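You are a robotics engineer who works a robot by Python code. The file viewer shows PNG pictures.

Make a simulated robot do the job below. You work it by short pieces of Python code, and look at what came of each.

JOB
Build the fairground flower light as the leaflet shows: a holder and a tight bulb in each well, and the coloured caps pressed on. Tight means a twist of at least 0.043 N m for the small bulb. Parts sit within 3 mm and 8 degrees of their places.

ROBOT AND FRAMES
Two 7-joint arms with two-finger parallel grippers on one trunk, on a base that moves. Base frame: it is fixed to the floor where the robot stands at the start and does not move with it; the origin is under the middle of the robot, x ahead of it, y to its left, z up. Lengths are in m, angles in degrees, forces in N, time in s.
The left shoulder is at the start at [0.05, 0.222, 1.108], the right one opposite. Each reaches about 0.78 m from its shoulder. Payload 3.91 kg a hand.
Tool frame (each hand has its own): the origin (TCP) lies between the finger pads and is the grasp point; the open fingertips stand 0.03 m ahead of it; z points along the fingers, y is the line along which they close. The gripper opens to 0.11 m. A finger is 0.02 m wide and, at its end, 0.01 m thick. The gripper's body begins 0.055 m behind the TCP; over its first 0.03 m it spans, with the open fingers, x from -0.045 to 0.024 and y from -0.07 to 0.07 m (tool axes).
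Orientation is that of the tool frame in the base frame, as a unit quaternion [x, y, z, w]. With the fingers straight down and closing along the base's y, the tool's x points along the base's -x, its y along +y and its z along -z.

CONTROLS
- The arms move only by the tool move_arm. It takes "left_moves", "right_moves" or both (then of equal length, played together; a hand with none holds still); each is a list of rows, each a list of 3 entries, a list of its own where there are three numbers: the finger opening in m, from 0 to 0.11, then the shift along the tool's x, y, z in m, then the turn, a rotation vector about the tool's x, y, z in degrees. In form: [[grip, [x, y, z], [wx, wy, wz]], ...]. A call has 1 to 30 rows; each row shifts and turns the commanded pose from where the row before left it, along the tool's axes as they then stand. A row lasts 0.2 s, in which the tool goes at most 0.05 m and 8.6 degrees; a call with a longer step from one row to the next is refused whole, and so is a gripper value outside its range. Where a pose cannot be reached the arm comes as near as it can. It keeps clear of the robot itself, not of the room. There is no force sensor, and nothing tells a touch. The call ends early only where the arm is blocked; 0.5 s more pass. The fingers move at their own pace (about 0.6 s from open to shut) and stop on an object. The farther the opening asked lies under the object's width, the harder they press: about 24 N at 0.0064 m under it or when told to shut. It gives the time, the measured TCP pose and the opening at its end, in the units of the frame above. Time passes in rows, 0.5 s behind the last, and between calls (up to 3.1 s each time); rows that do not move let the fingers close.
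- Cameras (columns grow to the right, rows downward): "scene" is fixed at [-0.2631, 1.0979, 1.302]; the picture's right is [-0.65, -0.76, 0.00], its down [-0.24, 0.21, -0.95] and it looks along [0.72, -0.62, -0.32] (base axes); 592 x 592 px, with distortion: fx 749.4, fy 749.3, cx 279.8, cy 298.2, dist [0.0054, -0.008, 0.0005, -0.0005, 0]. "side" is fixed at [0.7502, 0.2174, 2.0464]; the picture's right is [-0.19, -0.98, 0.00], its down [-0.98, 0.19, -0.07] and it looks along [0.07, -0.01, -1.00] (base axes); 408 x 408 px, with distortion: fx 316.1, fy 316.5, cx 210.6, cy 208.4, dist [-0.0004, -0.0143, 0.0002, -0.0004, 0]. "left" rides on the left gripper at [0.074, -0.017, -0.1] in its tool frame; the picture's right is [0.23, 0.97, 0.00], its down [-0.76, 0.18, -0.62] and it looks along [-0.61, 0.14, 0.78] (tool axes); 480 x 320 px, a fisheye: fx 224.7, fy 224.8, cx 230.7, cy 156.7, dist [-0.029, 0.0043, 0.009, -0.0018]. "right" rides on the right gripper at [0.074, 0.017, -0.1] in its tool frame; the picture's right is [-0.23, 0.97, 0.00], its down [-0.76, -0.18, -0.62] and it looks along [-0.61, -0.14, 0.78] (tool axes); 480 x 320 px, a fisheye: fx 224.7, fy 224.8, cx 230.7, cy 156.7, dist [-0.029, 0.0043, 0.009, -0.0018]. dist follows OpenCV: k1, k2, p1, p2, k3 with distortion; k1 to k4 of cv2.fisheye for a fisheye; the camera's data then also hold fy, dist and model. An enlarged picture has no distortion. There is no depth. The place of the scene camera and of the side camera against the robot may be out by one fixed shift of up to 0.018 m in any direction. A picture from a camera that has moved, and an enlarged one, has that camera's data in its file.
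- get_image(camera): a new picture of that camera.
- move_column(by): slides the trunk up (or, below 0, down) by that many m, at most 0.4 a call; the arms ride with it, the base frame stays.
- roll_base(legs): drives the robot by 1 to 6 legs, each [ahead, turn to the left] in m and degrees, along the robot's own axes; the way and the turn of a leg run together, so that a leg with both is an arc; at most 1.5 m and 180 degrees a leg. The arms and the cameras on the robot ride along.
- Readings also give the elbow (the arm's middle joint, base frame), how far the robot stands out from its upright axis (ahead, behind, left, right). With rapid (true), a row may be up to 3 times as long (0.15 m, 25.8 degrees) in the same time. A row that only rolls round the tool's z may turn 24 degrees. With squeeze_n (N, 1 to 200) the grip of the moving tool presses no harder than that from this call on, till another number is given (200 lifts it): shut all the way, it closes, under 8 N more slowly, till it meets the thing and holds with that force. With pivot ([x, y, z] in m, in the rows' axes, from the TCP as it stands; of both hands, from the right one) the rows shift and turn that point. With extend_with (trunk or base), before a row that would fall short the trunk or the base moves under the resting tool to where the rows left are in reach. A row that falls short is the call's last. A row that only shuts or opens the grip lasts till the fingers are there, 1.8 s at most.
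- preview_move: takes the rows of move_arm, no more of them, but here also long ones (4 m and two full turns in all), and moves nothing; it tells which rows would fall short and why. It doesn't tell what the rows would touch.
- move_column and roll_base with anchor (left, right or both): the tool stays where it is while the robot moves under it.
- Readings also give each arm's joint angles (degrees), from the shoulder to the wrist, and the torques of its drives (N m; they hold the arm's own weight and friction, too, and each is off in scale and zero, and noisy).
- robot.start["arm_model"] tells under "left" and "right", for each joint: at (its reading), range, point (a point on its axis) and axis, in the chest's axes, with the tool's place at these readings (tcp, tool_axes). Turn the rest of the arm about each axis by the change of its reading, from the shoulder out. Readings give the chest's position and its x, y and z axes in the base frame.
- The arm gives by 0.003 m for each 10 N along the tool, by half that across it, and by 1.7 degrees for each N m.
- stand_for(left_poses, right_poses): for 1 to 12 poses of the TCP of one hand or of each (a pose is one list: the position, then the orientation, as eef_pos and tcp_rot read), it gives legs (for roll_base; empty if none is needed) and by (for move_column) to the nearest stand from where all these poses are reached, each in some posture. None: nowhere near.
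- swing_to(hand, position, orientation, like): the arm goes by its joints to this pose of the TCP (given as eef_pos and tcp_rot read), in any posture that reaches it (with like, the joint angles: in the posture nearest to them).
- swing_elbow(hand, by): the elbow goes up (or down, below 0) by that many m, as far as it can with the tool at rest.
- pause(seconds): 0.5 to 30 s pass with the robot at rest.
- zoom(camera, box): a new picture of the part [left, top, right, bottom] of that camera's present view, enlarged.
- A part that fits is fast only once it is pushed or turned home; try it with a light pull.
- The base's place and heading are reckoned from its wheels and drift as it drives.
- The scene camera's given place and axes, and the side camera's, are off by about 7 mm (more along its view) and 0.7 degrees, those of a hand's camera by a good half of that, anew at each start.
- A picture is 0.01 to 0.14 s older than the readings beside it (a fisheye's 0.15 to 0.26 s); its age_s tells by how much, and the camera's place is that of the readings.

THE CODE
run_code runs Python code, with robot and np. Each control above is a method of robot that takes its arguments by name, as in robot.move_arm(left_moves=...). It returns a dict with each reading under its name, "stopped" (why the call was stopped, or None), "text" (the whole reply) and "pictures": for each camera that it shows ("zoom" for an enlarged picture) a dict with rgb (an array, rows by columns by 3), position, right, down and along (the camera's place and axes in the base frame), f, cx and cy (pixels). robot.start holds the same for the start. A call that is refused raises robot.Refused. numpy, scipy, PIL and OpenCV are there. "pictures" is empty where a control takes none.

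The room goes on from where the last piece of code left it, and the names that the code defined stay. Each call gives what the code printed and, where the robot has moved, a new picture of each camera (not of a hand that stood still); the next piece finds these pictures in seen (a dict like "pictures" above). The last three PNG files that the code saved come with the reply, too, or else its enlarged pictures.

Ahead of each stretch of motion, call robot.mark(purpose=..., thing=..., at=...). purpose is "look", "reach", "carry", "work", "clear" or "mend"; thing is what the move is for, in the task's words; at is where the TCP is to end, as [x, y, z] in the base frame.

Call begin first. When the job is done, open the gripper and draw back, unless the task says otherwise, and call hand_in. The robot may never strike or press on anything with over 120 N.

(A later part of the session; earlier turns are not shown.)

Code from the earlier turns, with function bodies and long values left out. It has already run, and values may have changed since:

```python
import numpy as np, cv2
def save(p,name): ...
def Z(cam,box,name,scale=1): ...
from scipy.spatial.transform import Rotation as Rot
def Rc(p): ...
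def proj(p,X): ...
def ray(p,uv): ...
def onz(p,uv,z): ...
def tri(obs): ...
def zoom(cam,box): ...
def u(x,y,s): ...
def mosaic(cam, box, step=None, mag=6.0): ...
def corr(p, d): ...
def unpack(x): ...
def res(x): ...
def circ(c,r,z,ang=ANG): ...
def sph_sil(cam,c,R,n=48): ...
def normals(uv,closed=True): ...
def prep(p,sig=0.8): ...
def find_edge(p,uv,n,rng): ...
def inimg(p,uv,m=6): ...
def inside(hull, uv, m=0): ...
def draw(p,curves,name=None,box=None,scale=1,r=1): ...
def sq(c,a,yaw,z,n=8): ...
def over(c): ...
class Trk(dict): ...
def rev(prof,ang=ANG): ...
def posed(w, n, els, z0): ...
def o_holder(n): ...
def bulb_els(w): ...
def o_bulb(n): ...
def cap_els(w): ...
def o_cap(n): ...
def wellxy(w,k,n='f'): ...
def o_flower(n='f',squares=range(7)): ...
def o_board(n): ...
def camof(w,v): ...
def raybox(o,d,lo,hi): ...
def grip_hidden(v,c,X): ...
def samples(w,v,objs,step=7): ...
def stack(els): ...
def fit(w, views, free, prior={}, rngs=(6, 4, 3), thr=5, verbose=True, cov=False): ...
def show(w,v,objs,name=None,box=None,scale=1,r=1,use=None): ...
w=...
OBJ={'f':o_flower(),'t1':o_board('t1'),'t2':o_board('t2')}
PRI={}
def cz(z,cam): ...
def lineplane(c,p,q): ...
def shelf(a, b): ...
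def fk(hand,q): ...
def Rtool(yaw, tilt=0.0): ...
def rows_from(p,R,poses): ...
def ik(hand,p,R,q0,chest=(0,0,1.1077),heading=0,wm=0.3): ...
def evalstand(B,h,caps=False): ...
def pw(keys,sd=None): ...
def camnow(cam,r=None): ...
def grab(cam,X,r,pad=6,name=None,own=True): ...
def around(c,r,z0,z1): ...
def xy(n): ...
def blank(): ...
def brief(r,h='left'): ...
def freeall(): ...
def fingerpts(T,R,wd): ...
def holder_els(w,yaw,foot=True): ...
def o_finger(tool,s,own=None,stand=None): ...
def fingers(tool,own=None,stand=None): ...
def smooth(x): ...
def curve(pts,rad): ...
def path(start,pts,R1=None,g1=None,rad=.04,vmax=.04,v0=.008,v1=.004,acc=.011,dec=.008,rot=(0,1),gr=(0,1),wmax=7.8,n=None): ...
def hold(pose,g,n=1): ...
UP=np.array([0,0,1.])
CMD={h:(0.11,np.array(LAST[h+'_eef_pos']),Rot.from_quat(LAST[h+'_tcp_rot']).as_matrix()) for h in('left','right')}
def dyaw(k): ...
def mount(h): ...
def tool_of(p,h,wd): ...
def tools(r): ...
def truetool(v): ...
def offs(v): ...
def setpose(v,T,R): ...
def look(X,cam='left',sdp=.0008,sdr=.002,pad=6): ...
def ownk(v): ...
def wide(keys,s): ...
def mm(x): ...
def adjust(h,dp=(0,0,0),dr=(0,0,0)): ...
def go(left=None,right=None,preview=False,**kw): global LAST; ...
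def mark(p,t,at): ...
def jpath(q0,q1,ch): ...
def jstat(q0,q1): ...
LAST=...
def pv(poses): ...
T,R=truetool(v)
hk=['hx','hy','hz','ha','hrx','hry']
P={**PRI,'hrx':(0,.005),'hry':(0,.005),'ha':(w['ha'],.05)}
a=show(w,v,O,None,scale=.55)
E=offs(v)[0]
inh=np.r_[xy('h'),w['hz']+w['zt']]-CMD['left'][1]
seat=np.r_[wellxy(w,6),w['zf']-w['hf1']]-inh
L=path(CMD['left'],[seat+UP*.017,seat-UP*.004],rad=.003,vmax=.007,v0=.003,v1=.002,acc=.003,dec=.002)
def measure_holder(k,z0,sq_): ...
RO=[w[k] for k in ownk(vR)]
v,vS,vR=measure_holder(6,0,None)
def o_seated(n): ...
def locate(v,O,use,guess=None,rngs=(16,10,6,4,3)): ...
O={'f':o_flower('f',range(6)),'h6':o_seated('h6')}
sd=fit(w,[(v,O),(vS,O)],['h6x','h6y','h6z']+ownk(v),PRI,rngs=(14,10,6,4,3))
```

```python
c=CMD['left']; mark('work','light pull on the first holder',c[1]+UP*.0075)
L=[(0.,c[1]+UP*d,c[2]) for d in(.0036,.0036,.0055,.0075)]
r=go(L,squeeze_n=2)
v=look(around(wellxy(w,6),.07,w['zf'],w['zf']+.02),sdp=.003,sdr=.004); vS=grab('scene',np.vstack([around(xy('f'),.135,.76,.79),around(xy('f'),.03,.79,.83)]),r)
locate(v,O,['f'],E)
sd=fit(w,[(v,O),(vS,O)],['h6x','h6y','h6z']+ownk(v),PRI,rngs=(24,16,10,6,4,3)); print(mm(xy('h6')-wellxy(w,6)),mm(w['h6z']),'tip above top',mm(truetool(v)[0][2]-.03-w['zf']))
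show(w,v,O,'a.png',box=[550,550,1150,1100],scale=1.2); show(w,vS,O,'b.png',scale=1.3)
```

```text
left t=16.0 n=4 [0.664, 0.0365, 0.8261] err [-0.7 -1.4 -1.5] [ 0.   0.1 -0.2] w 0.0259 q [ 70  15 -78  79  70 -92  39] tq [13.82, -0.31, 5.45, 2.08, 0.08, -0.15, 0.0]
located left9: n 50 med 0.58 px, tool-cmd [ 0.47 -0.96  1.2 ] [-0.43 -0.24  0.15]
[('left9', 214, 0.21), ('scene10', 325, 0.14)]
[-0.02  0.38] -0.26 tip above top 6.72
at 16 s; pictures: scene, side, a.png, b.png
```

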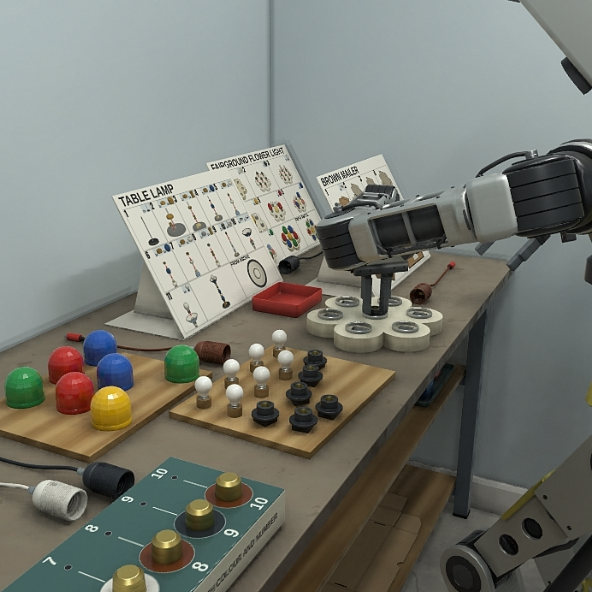

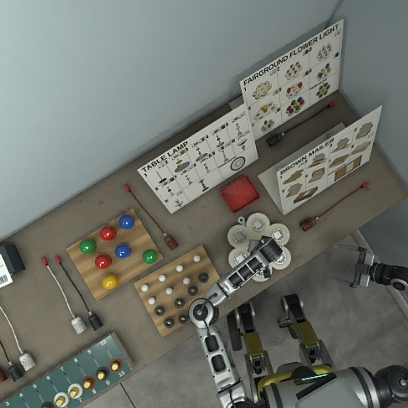

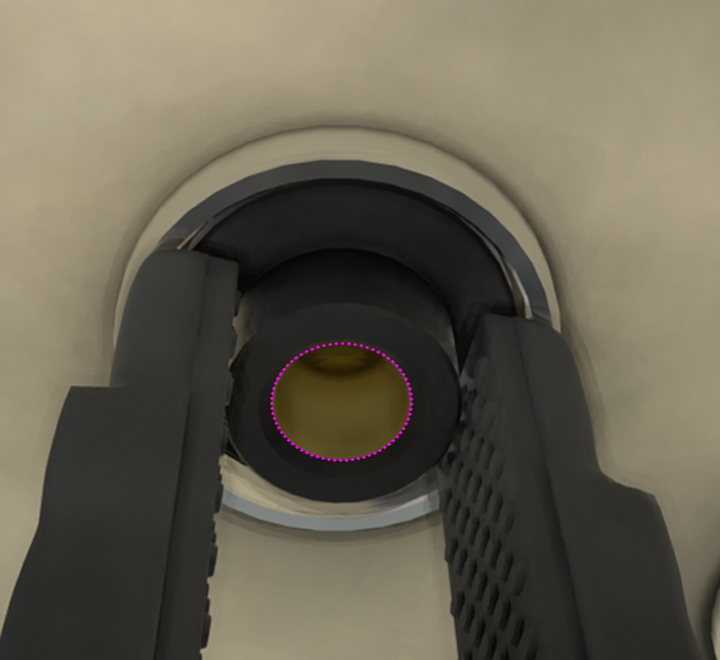

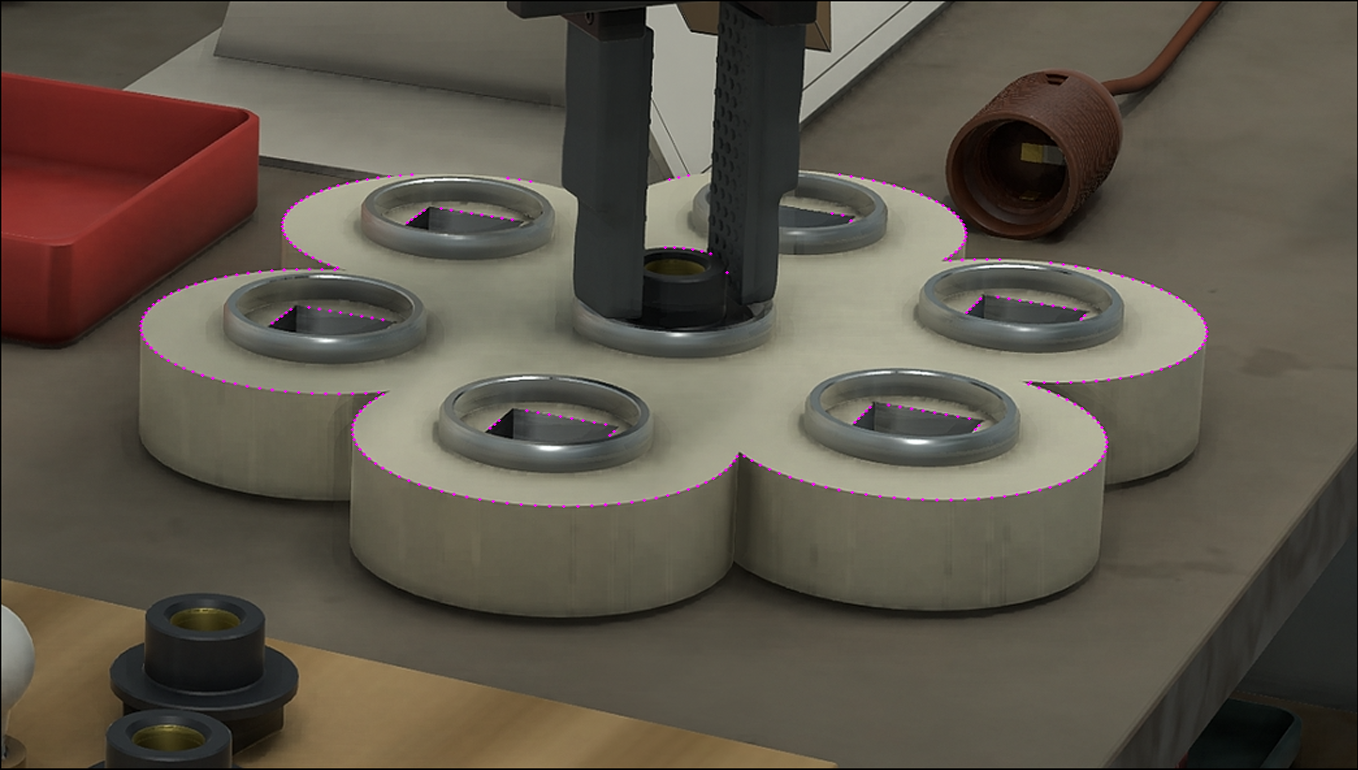

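```python
p=robot.get_image(camera='left'); print(p['text']); print(p['pictures']['left']['age_s'])
v=look(around(wellxy(w,6),.1,w['zf'],w['zf']+.02),sdp=.003,sdr=.004); vS=grab('scene',around(xy('f'),.04,.79,.83),LAST)
locate(v,O,['f'],[0,-.001,-.001])
sd=fit(w,[(v,O),(vS,O)],['h6x','h6y','h6z']+ownk(v),PRI,rngs=(6,4,3)); print(mm(xy('h6')-wellxy(w,6)),mm(w['h6z']),'tip above top',mm(truetool(v)[0][2]-.03-w['zf']),offs(v))
blank()
```

```text
taken
0.229
located left11: n 260 med 0.31 px, tool-cmd [ 0.17 -0.77 -1.23] [-0.01 -0.09 -0.11]
[('left11', 337, 0.23), ('scene12', 206, 0.2)]
[0.1  0.37] -0.39 tip above top 6.76 (array([ 0.0002, -0.0008, -0.0012]), array([-0.0145, -0.0886, -0.1124]))
at 16 s; pictures: n.png
```

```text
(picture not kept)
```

```python
src8=r'''
FILLED=[6]
def flower_objs():
    O={'f':o_flower(FK,[k for k in range(7) if k not in FILLED])}
    for k in FILLED: O['h%d'%k]=o_seated('h%d'%k)
    return O
FK='f'
def match(v,n):
    x=[e for e in v['last'] if e[0]==n]
    return (len(x[0][2]),float(np.median(np.abs(x[0][2])))) if x else (0,9.)
def coarse(*Ls):
    out=[]
    for L in Ls: out+=L[1::2]+([L[-1]] if len(L)%2 else [])
    return out
def clear(thing,g,dz=.02):
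    c=CMD['left']; mark('clear',thing,c[1]+UP*dz)
    return go([(g,c[1]+UP*dz*.15,c[2]),(g,c[1]+UP*dz*.5,c[2]),(g,c[1]+UP*dz,c[2])],squeeze_n=200)
def arc(start,end,R,g,zt,low=.016,up=.03,**kw):
    p=start[1]; pts=[]
    if p[2]<zt-.004: pts.append([p[0],p[1],zt]); rad=[(min(up,zt-p[2]),.06)]
    else: rad=[]
    pts+=[[end[0],end[1],zt],end]; rad.append((.07,max(zt-end[2]-low,.005)))
    a=dict(rad=rad,v1=.003,dec=.007,rot=(.12,.8),gr=(.1,.7),vmax=.045); a.update(kw)
    return path(start,pts,R,g,**a)
def holder_reach(k,wk,yaw_place=-22):
    n='H%d'%k; d=dyaw(k); yp=yaw_place-(d/2 if abs(d)>15 else d); g=np.r_[xy(n),w['zt']+.0497]
    L=arc(CMD['left'],g+UP*.022,Rtool(yp),.042,.89,v0=.014)
    L2=arc((0,g,Rtool(yp)),np.r_[wellxy(w,wk,FK),w['zf']+.0577],Rtool(yp+d),0,.89)
    t=pv(coarse(L,[(0,g,Rtool(yp))],L2)); assert t.startswith('every'),t
    mark('reach','holder',g); r=go(L); print('elbow',r['left_elbow'])
    v=look(around(xy(n),.065,w['zt'],w['zt']+.03),sdp=.003,sdr=.002)
    locate(v,OBJ,None,[0,0,.002]); m=match(v,n); print(n,m); show(w,v,OBJ,'a.png',scale=.45)
    assert m[0]>50 and m[1]<.7,'holder not where expected'
    return v,yp
def holder_grip(k,v,yp):
    n='H%d'%k; old=xy(n); w2=dict(w); fit(w2,[(v,OBJ,[n])],[n+'x',n+'y'],rngs=(4,3),verbose=False); q=np.array([w2[n+'x'],w2[n+'y']]); print('holder shift',mm(q-old))
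    assert np.linalg.norm(q-old)<.0015
    E=offs(v)[0]; g=np.r_[q-E[:2],w['zt']+.0497]
    L=path(CMD['left'],[g+UP*.012,g],None,.036,rad=.006,vmax=.015,v0=.008,v1=.003,dec=.005); L+=hold(L[-1],0.)
    r=go(L); assert .0235<r['left_width']<.0265,'grip'
    OBJ.pop(n)
def holder_carry(k,wk,yp):
    tg=np.r_[wellxy(w,wk,FK)-EF[:2],w['zf']+.0577]
    L=arc(CMD['left'],tg,Rtool(yp+dyaw(k)),0,.89,up=.04,low=.02)
    t=pv(L); assert t.startswith('every'),t
    mark('carry','holder to its well',tg-UP*.02); r=go(L)
    return holder_measure(wk)
def holder_measure(wk):
    r=LAST; q=wellxy(w,wk,FK)
    v=look(np.vstack([around(q,.06,w['zf'],w['zf']+.02),around(xy(FK)*.6+q*.4,.08,w['zf'],w['zf'])]),sdp=.003,sdr=.002); vR=grab('right',around(q,.04,.785,.83),r)
    for j in range(6): w[vR['own']+str(j)]=RO[j]; PRI[vR['own']+str(j)]=(RO[j],.0015)
    O=flower_objs(); c=CMD['left']; O['hd']=o_holder('hd')
    w.update(hdx=c[1][0]+EF[0],hdy=c[1][1]+EF[1],hdz=c[1][2]+.002-.0497-w['zt'],hda=w[FK+'a']+w['wa'])
    locate(v,O,['f'],EF+[0,0,.002]); m=match(v,'f'); assert m[0]>80 and m[1]<.6,('flower',m)
    T,R=truetool(v); o=T+R@[0,0,.0497]; w.update(hdx=o[0],hdy=o[1],hdz=o[2]-w['zt'])
    fit(w,[(v,O,['hd'])],['hdx','hdy','hdz'],{'hdz':(w['hdz'],.0003)},rngs=(8,5,3),verbose=False); m=match(v,'hd'); assert m[0]>50 and m[1]<.7,('held',m)
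    d=xy('hd')-q; inh=R.T@(np.r_[xy('hd'),w['hdz']+w['zt']]-T)
    fit(w,[(vR,O,['f'])],ownk(vR),PRI,rngs=(5,3),verbose=False); w2=dict(w)
    s=fit(w2,[(vR,O,['hd'])],['hdx','hdy','hdz','hda'],{'hdx':(w['hdx'],.0004),'hdy':(w['hdy'],.0004)},rngs=(6,4,3),verbose=False)
    da=np.degrees(w2['hda']-w[FK+'a']-w['wa'])
    print('holder-well',mm(d),'in hand',mm(inh),'| right view',mm([w2['hdx']-q[0],w2['hdy']-q[1]]),'yaw %.1f (%.1f)'%(da,np.degrees(s['hda'])),match(vR,'hd'))
    a=show(w,v,O,None,scale=.45); b=show(w2,vR,O,None); side_by_side([a,b],'b.png')
    return d,da,offs(v)[0]
def side_by_side(ims,name):
    h=max(i.shape[0] for i in ims); save(np.hstack([np.pad(i,((0,h-i.shape[0]),(0,4),(0,0))) for i in ims]),name)
def holder_press(wk,d,da):
    assert np.linalg.norm(d)<.004 and abs(da)<6
    c=CMD['left']; seat=np.r_[c[1][:2]-d,w['zf']-w['hf1']+.0497-.0004]
    R=Rot.from_euler('z',-da*.7 if abs(da)>1.2 else 0,degrees=True).as_matrix()@c[2]
    mark('work','press the holder into its well',seat)
    L=path(c,[seat+UP*.016,seat-UP*.0065],R,rad=.002,vmax=.008,v0=.003,v1=.003,acc=.003,dec=.003,rot=(0,.2))
    L+=[(0.,seat-UP*.0065,R),(0.,seat-UP*.0005,R)]
    r=go(L)
    mark('work','light pull on the holder',seat+UP*.004)
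    r=go([(0.,seat+UP*z,R) for z in(0,.002,.004,.004)],squeeze_n=2)
    return holder_check(wk)
def holder_check(wk):
    n='h%d'%wk; q=wellxy(w,wk,FK)
    if wk not in FILLED: FILLED.append(wk)
    w[n+'x'],w[n+'y'],w[n+'z']=q[0],q[1],-.0004; O=flower_objs()
    v=look(np.vstack([around(q,.06,w['zf'],w['zf']+.02),around(xy(FK)*.6+q*.4,.08,w['zf'],w['zf'])]),sdp=.003,sdr=.002); vS=grab('scene',around(xy(FK),.135,.785,.795),LAST)
    locate(v,O,['f'],EF+[0,0,-.0012]); fit(w,[(v,O,[n]),(vS,O,[n])],[n+'x',n+'y',n+'z'],rngs=(16,10,6,4,3),verbose=False)
    print('seated: off',mm(xy(n)-q),'z',mm(w[n+'z']),match(v,n),'tip above top',mm(truetool(v)[0][2]-.03-w['zf']))
    w2=dict(w); fit(w2,[(vS,O,['f'])],[FK+'x',FK+'y',FK+'a','zf'],rngs=(6,4,3),verbose=False); print('flower moved',mm([w2[k]-w[k] for k in(FK+'x',FK+'y','zf')]),'%.2f deg'%np.degrees(w2[FK+'a']-w[FK+'a']),match(vS,'f'))
    uv=proj(camof(w,v),np.r_[q,.8])[0]; a=show(w,v,O,None,box=[uv[0]-250,uv[1]-250,uv[0]+250,uv[1]+250]); side_by_side([a,show(w,vS,O,None,scale=.8)],'c.png')
'''
exec(src8); EF=np.array([.0003,-.001,0])
clear('first holder',.042)
v,yp=holder_reach(5,5)
```

```text
left t=17.0 n=3 [0.664, 0.0365, 0.8466] err [-0.7 -1.4 -1. ] [ 0.   0.  -0.2] w 0.0417 q [ 73  16 -79  81  73 -93  41] tq [14.08, -0.48, 5.95, 1.37, 0.07, 0.0, -0.02]
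left t=19.6 n=11 [0.5876, 0.2743, 0.843] err [-0.8  0.3  0. ] [ 0.1  0.2 -0.1] w 0.0417 q [ 64  61 -73 111  77 -89  15] tq [9.96, 2.76, 5.84, 1.01, -0.05, -0.02, -0.01]
elbow [0.3836, 0.4755, 1.0431]
located left13: n 343 med 0.36 px, tool-cmd [-0.22 -0.26  1.44] [ 0.02  0.2  -0.01]
H5 (129, 0.39878173917531967)
at 20 s; pictures: scene, left, side, a.png
```

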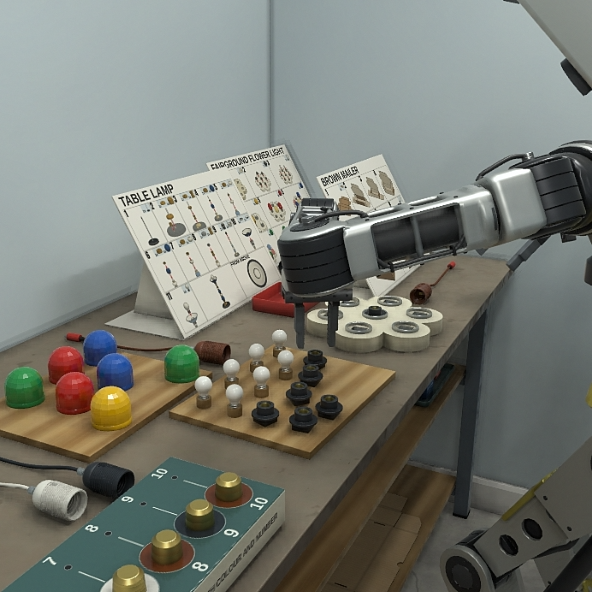

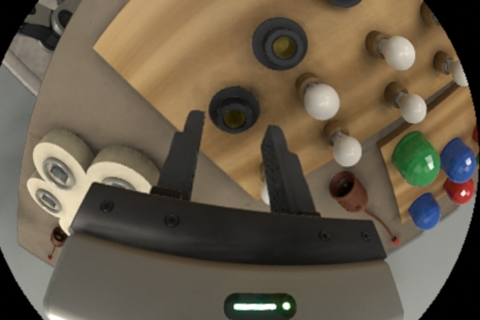

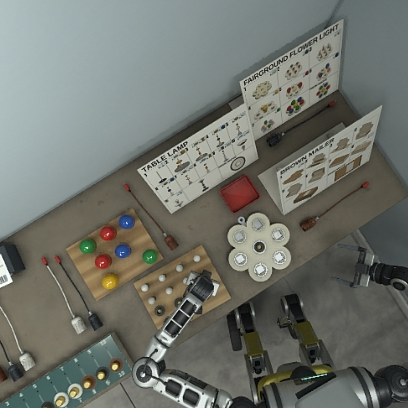

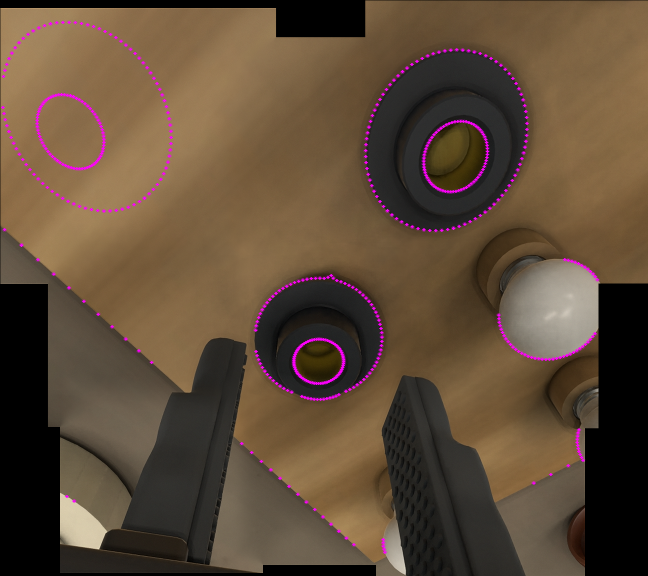

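```python
OBJ.pop('H7')
holder_grip(5,v,yp)
d,da,E=holder_carry(5,5,yp)
```

```text
holder shift [-0.04 -0.  ]
left t=21.6 n=4 [0.5885, 0.2746, 0.8187] err [-0.   0.3 -2.3] [ 0.1  0.2 -0.1] w 0.0249 q [ 62  61 -74 110  74 -86  15] tq [9.51, 3.33, 5.88, 1.74, 0.0, 0.09, -0.06]
left t=24.6 n=13 [0.7517, 0.0235, 0.8472] err [-0.3 -1.2 -0.1] [ 0.   0.1 -0.1] w 0.0249 q [ 77   0 -77  45  72 -90  21] tq [15.7, -0.52, 3.87, 1.74, -0.04, 0.07, 0.04]
located left14: n 143 med 0.18 px, tool-cmd [-1.18 -0.27  1.88] [ 0.13  0.06 -0.07]
holder-well [-1.15  0.66] in hand [-0.43 -0.03 49.16] | right view [-1.15  0.66] yaw -0.1 (1.8) (34, 0.36769961565732956)
at 25 s; pictures: scene, left, side, b.png
```

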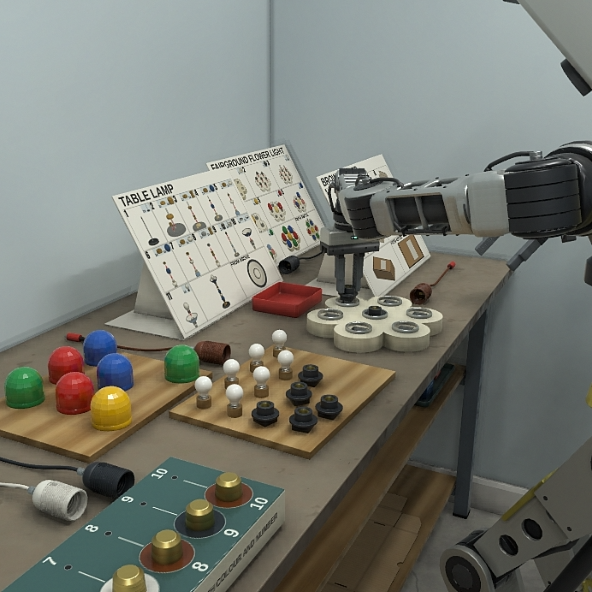

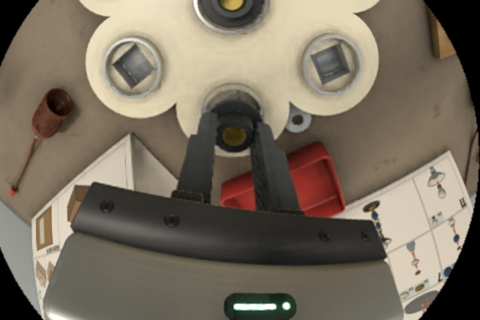

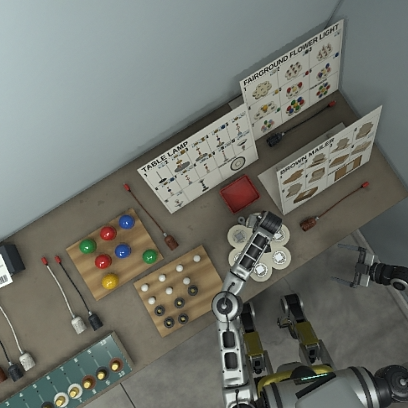

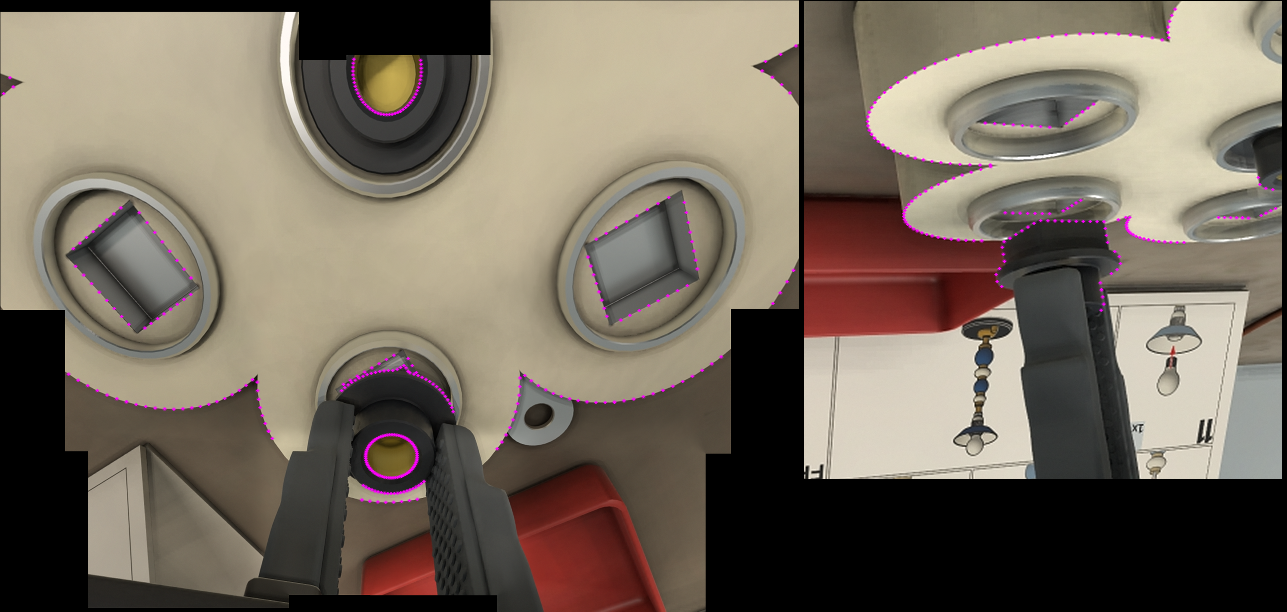

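```python
d,da,E=holder_measure(5)
```

```text
located left16: n 144 med 0.18 px, tool-cmd [-1.18 -0.26  1.88] [ 0.13  0.07 -0.08]
holder-well [-1.14  0.66] in hand [-0.44 -0.02 49.17] | right view [-1.15  0.68] yaw -0.3 (1.8) (36, 0.41601196117699146)
at 25 s; pictures: b.png
```

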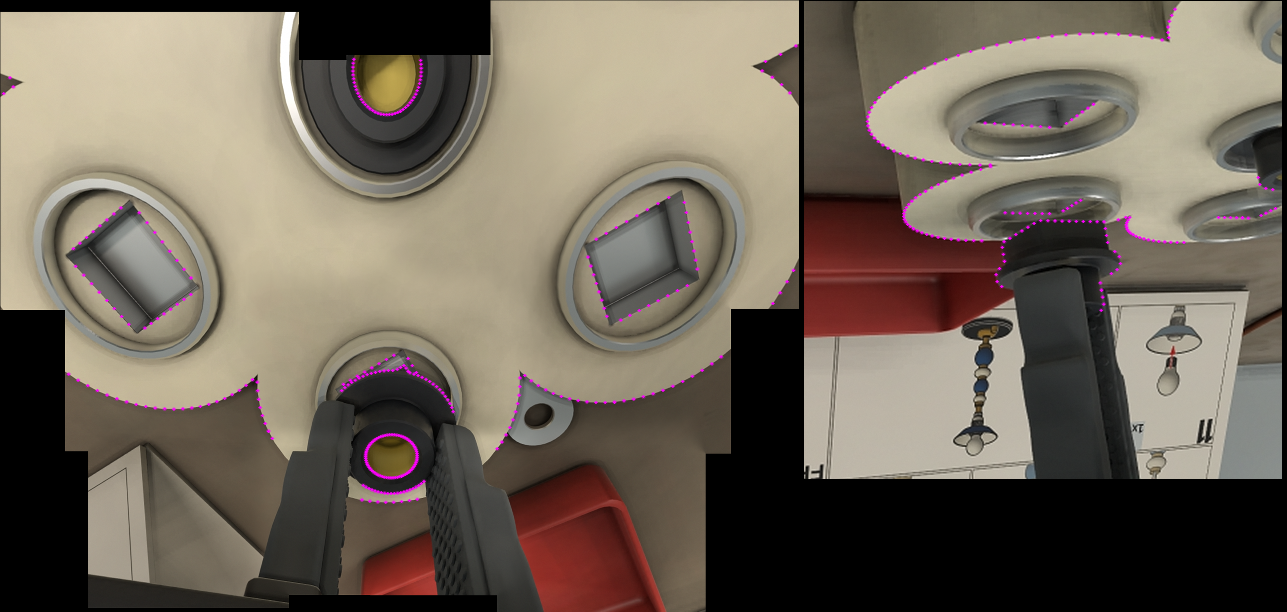

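```python
LAST=robot.pause(seconds=.5); brief(LAST)
d,da,E=holder_measure(5)
```

```text
t 25.1 stopped None left [0.7517, 0.0239, 0.8472] [0.192, 0.981, 0.0, -0.001] w 0.0249 q [76.9, 0.3, -77.0, 44.6, 71.8, -89.8, 20.8] tq [16.28, -0.16, 4.04, 1.87, 0.01, 0.03, -0.02]
located left18: n 140 med 0.17 px, tool-cmd [-1.21 -0.57 -0.73] [ 0.08  0.04 -0.1 ]
holder-well [-1.21  0.34] in hand [-0.37 -0.02 49.13] | right view [-1.25  0.38] yaw 0.2 (1.7) (29, 0.36118246614933014)
at 25 s; pictures: scene, side, b.png
```

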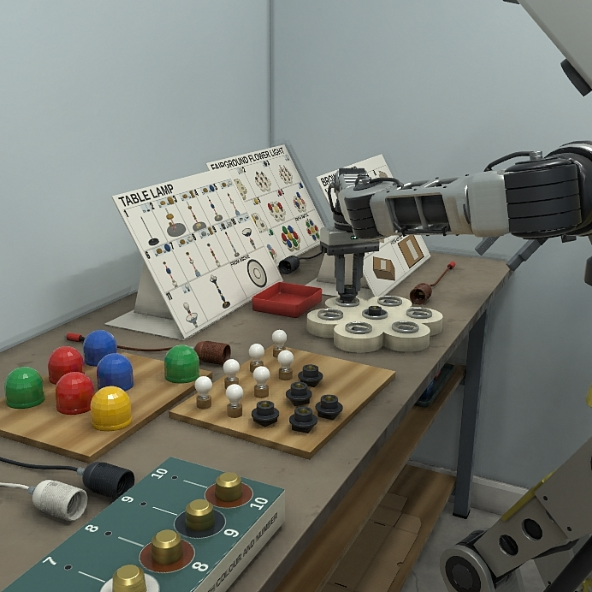

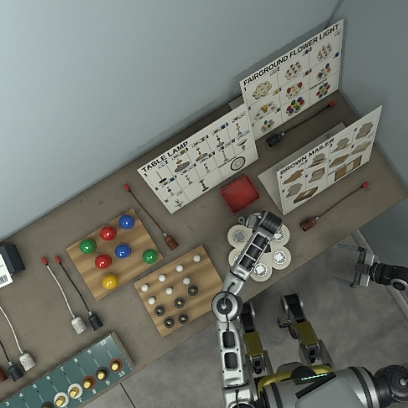

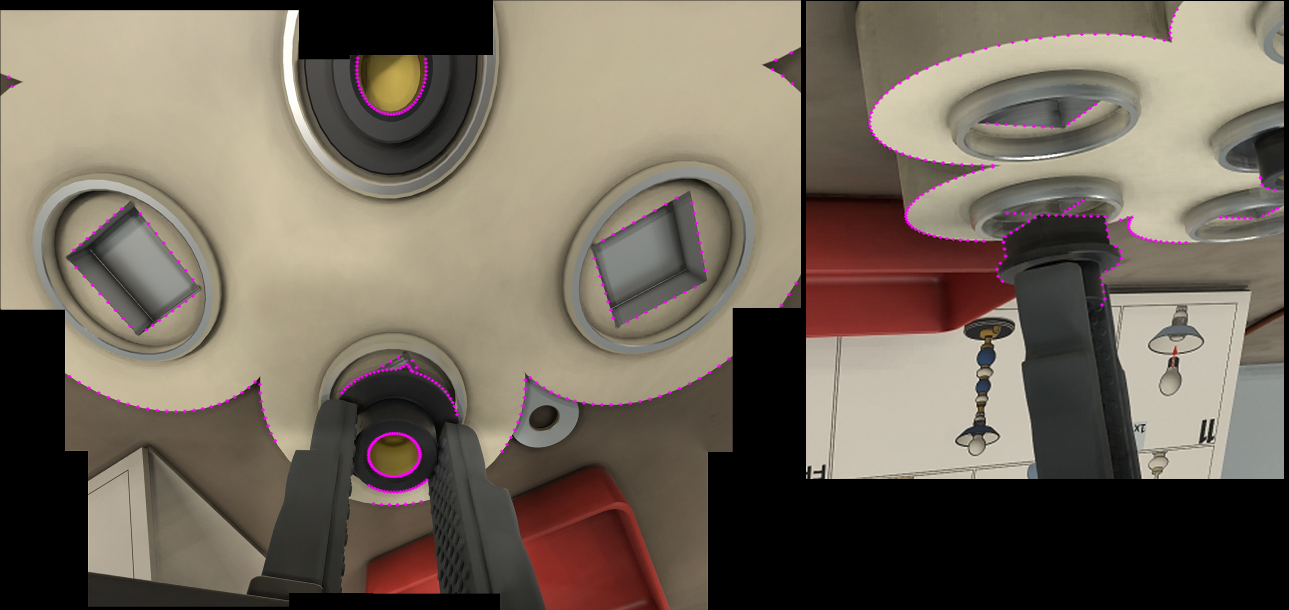

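```python
src8=src8.replace("squeeze_n=2)","squeeze_n=1.2)").replace("g=np.r_[q-E[:2],w['zt']+.0497]","g=np.r_[q-E[:2],w['zt']+.0502]").replace("FILLED=[6]\n","")
exec(src8)
holder_press(5,d,da)
```

```text
left t=26.8 n=7 [0.7523, 0.0233, 0.8264] err [-0.9 -1.1  0.1] [ 0.   0.1 -0.1] w 0.0249 q [ 75  -1 -77  42  70 -88  19] tq [14.84, -0.99, 3.59, 1.49, -0.05, 0.34, -0.04]
left t=27.7 n=4 [0.7519, 0.0238, 0.8301] err [-1.3 -0.6 -0.7] [ 0.   0.1 -0.1] w 0.0257 q [ 75  -1 -77  42  71 -88  20] tq [16.6, -1.88, 3.82, 1.56, 0.06, -0.05, -0.1]
located left20: n 111 med 0.21 px, tool-cmd [-1.04 -0.51 -2.6 ] [ 0.12 -0.02 -0.13]
seated: off [-0.46  0.15] z 2.56 (63, 0.34657296538352966) tip above top 8.57
flower moved [ 0.54 -0.69 -0.36] 0.06 deg (316, 0.15687453001737595)
at 28 s; pictures: scene, left, side, c.png
```

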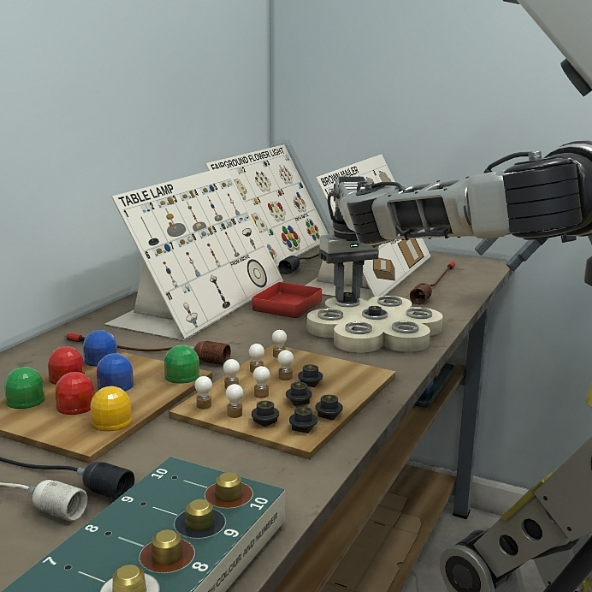

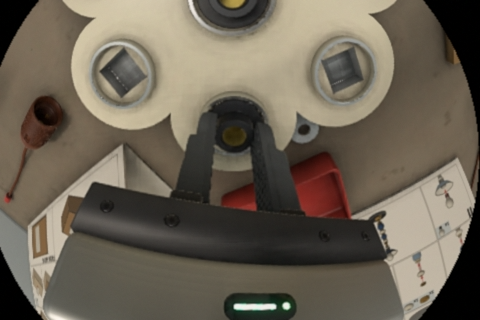

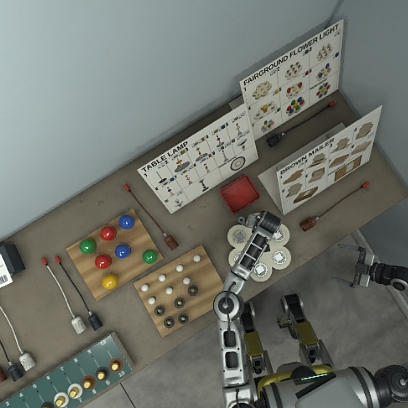

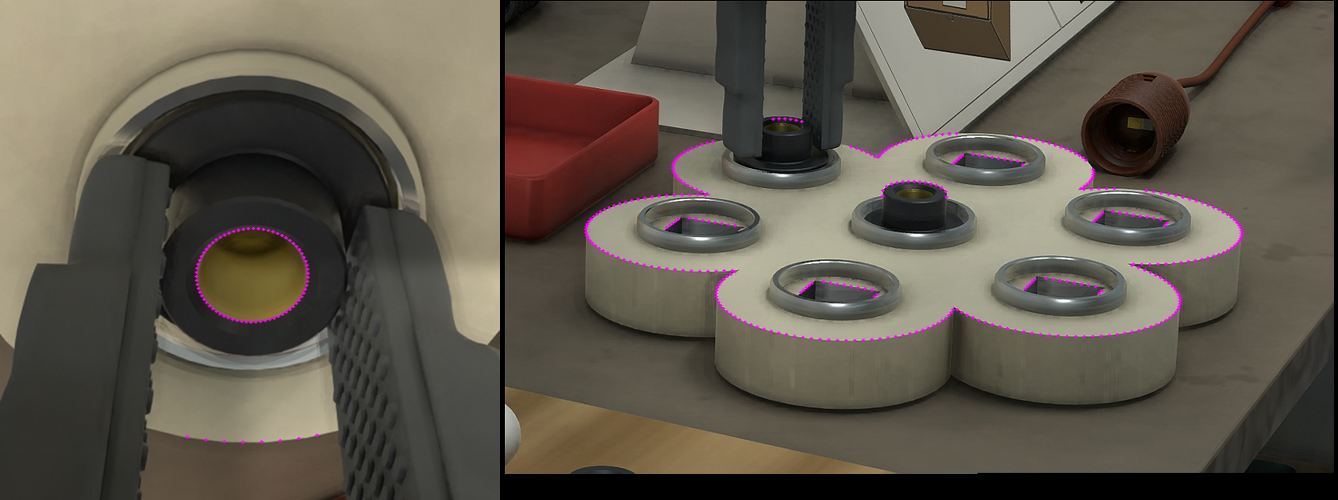

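```python
a=zoom('side',[283,60,305,82])['rgb']; b=zoom('side',[312,38,338,64])['rgb']; c_=zoom('side',[283,83,307,107])['rgb']
d_=zoom('scene',[250,168,276,194])['rgb']; e_=zoom('scene',[274,160,300,186])['rgb']; f_=zoom('scene',[262,196,292,226])['rgb']
save(np.vstack([np.hstack([cv2.resize(x,(450,450)) for x in(a,b,c_)]),np.hstack([cv2.resize(x,(450,450)) for x in(d_,e_,f_)])]),'a.png')
v=look(around(wellxy(w,0),.035,w['zf']-.01,w['zf']+.01),sdp=.003); v2=look(around(xy('f'),.12,w['zf'],w['zf']+.01),sdp=.003)
O=flower_objs(); locate(v2,O,['f'],[-.001,-.0005,-.0026])
for j in range(6): w[v['own']+str(j)]=w[v2['own']+str(j)]
c=camof(w,v); q=wellxy(w,0)
cv=[(proj(c,np.vstack(sq(q,w['aw'],w['fa'],w['zf']-dd,n=14))),col) for dd,col in((0,(255,0,255)),(.012,(0,255,0)))]
cv+=[(proj(c,circ(q,.022,w['zf']+.006)),(255,0,0)),(proj(c,circ(q,.024,w['zf']+.006)),(255,0,0)),(proj(c,circ(q,.0255,w['zf'])),(0,0,255)),(proj(c,circ(q,.022,w['zf'])),(0,255,255))]
uv=proj(c,np.r_[q,w['zf']])[0]; draw(v,cv,'b.png',[uv[0]-280,uv[1]-280,uv[0]+280,uv[1]+280],1.5,1.5)
vS=grab('scene',around(xy('f'),.135,.785,.795),LAST); c=camof(w,vS); q=wellxy(w,1)
cv=[(proj(c,circ(q,.022,w['zf']+.006)),(255,0,0)),(proj(c,circ(q,.024,w['zf']+.006)),(255,0,0)),(proj(c,circ(q,.0255,w['zf'])),(0,0,255))]
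uv=proj(c,np.r_[q,w['zf']])[0]; draw(vS,cv,'c.png',[uv[0]-110,uv[1]-70,uv[0]+110,uv[1]+50],5,1.5)
```

```text
located left23: n 198 med 0.21 px, tool-cmd [-0.96 -0.5  -2.61] [ 0.12  0.1  -0.14]
at 28 s; pictures: a.png, b.png, c.png
```

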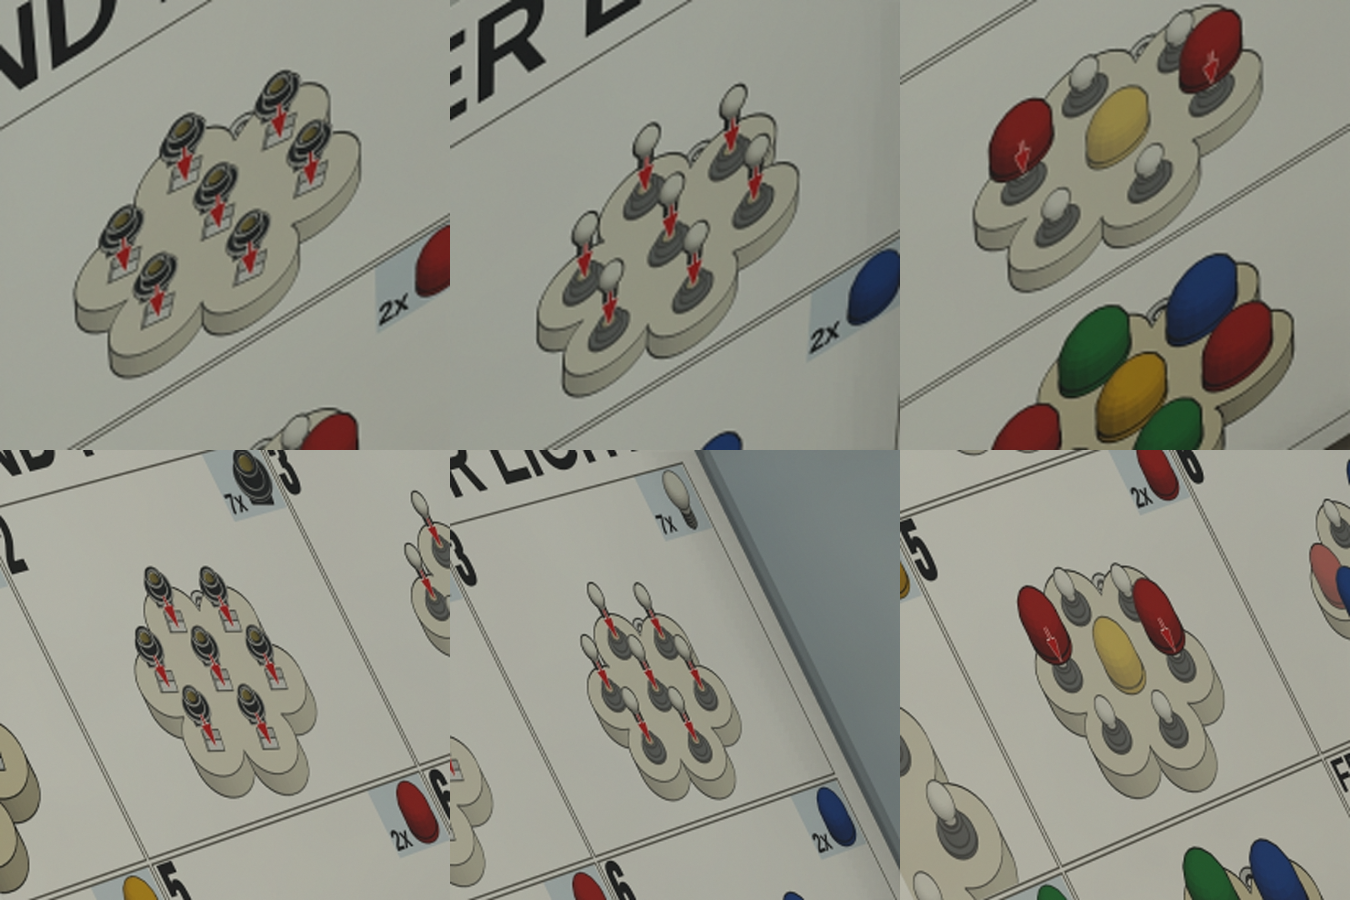

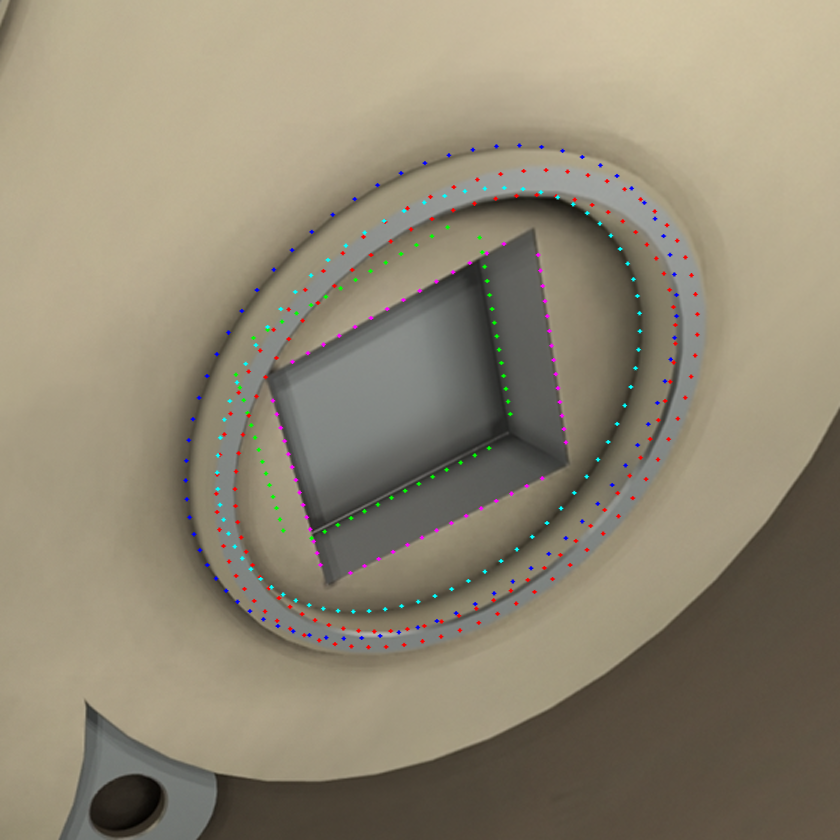

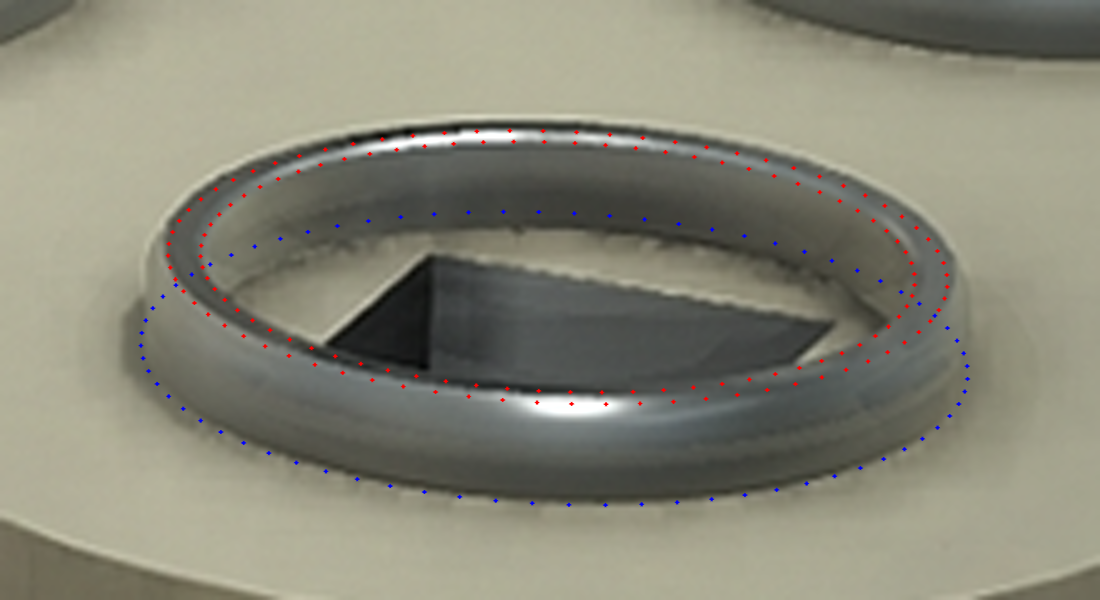

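```python
w['hr']=.0063
c=CMD['left']; print(c[1],LAST['time_s'])
zs=w['zf']-w['hf1']+.0497-.0004; P_=lambda z:np.r_[c[1][:2]+[.0003,-.0001],z]; R=c[2]
mark('mend','second holder: grip higher, lift clear, press home again',P_(zs+.003))
L=[(0.,P_(zs+.0008),R),(.032,P_(zs+.0008),R),(.032,P_(zs+.0031),R),(0.,P_(zs+.0031),R)]
L+=[(0.,P_(zs+z),R) for z in(.009,.016,.020,.016,.010,.005,.001,-.003,-.006,-.0085,-.0085)]
r=go(L,squeeze_n=200)
v=look(around(xy('f'),.12,w['zf'],w['zf']+.01),sdp=.004); vS=grab('scene',around(xy('f'),.135,.785,.795),LAST); O=flower_objs()
w['h5z']=-.0004
locate(v,O,['f'],[-.001,-.0005,.0105]); fit(w,[(v,O,['h5']),(vS,O,['h5'])],['h5x','h5y','h5z'],rngs=(16,10,6,4,3),verbose=False)
print('seated: off',mm(xy('h5')-wellxy(w,5)),'z',mm(w['h5z']),match(v,'h5'),'tip above top',mm(truetool(v)[0][2]-.03-w['zf']))
fit(w,[(v,O,['h6']),(vS,O,['h6'])],['h6x','h6y','h6z'],rngs=(6,4,3),verbose=False); print('h6',mm(xy('h6')-wellxy(w,6)),mm(w['h6z']))
show(w,vS,O,'c.png')
```

```text
[0.7532 0.0244 0.8308] 27.7
left t=30.9 n=15 [0.7524, 0.0231, 0.8266] err [-1.1 -1.2  8.3] [ 0.1 -0.  -0. ] w 0.0252 q [ 75  -1 -76  41  70 -88  19] tq [7.63, -1.23, 1.41, 0.46, 0.09, 0.91, -0.09]
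located left25: n 210 med 0.31 px, tool-cmd [-1.13 -0.92  8.66] [ 0.05  0.01 -0.14]
seated: off [ 0.13 -0.4 ] z -0.51 (64, 0.2085404098033905) tip above top 7.33
h6 [0.07 0.4 ] -0.45
at 31 s; pictures: scene, left, side, c.png
```

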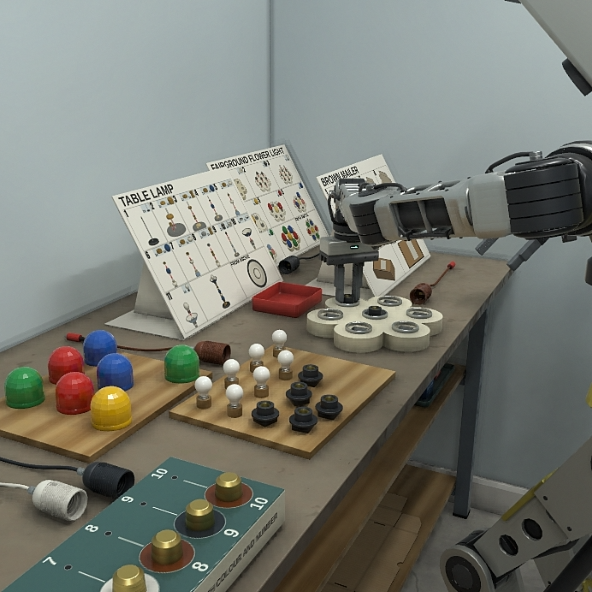

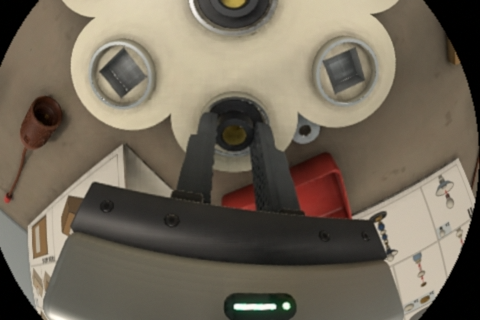

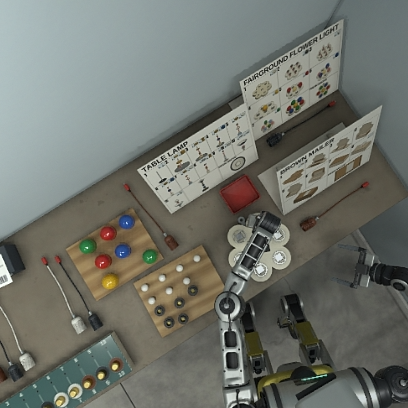

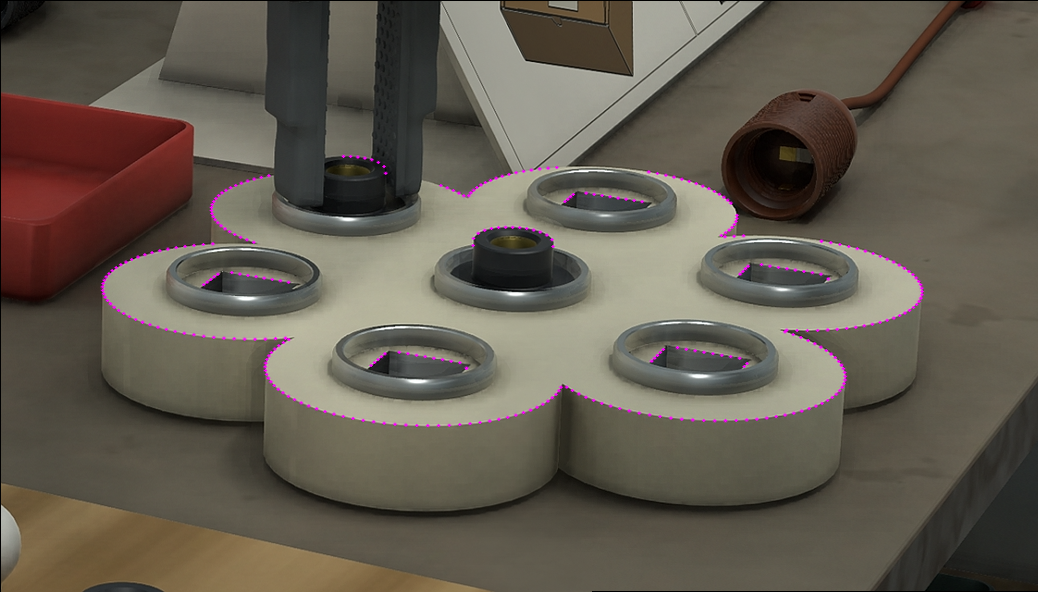

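```python
mark('work','light pull on the second holder',P_(zs+.005))
r=go([(0.,P_(zs+z),R) for z in(-.003,.0008)])
r=go([(0.,P_(zs+z),R) for z in(.0008,.003,.005,.005)],squeeze_n=1.2)
holder_check(5)
```

```text
left t=31.6 n=2 [0.7529, 0.0233, 0.8266] err [-0.6 -1.  -1. ] [ 0.1  0.1 -0. ] w 0.0252 q [ 76  -1 -79  42  72 -87  20] tq [15.48, -1.42, 3.59, 1.34, -0.06, 0.08, -0.1]
left t=32.5 n=4 [0.753, 0.0231, 0.8315] err [-0.5 -1.2 -0.3] [ 0.2  0.2 -0.1] w 0.026 q [ 76  -1 -79  42  72 -87  20] tq [16.31, -0.87, 3.84, 1.73, 0.08, -0.02, -0.04]
located left27: n 117 med 0.17 px, tool-cmd [-0.7  -0.87 -3.33] [ 0.09 -0.01 -0.14]
seated: off [ 1.01 -0.35] z 0.77 (69, 0.22226829826831818) tip above top 8.84
flower moved [ 0.53 -0.69 -0.36] 0.06 deg (307, 0.15557293593883514)
at 33 s; pictures: scene, left, side, c.png
```

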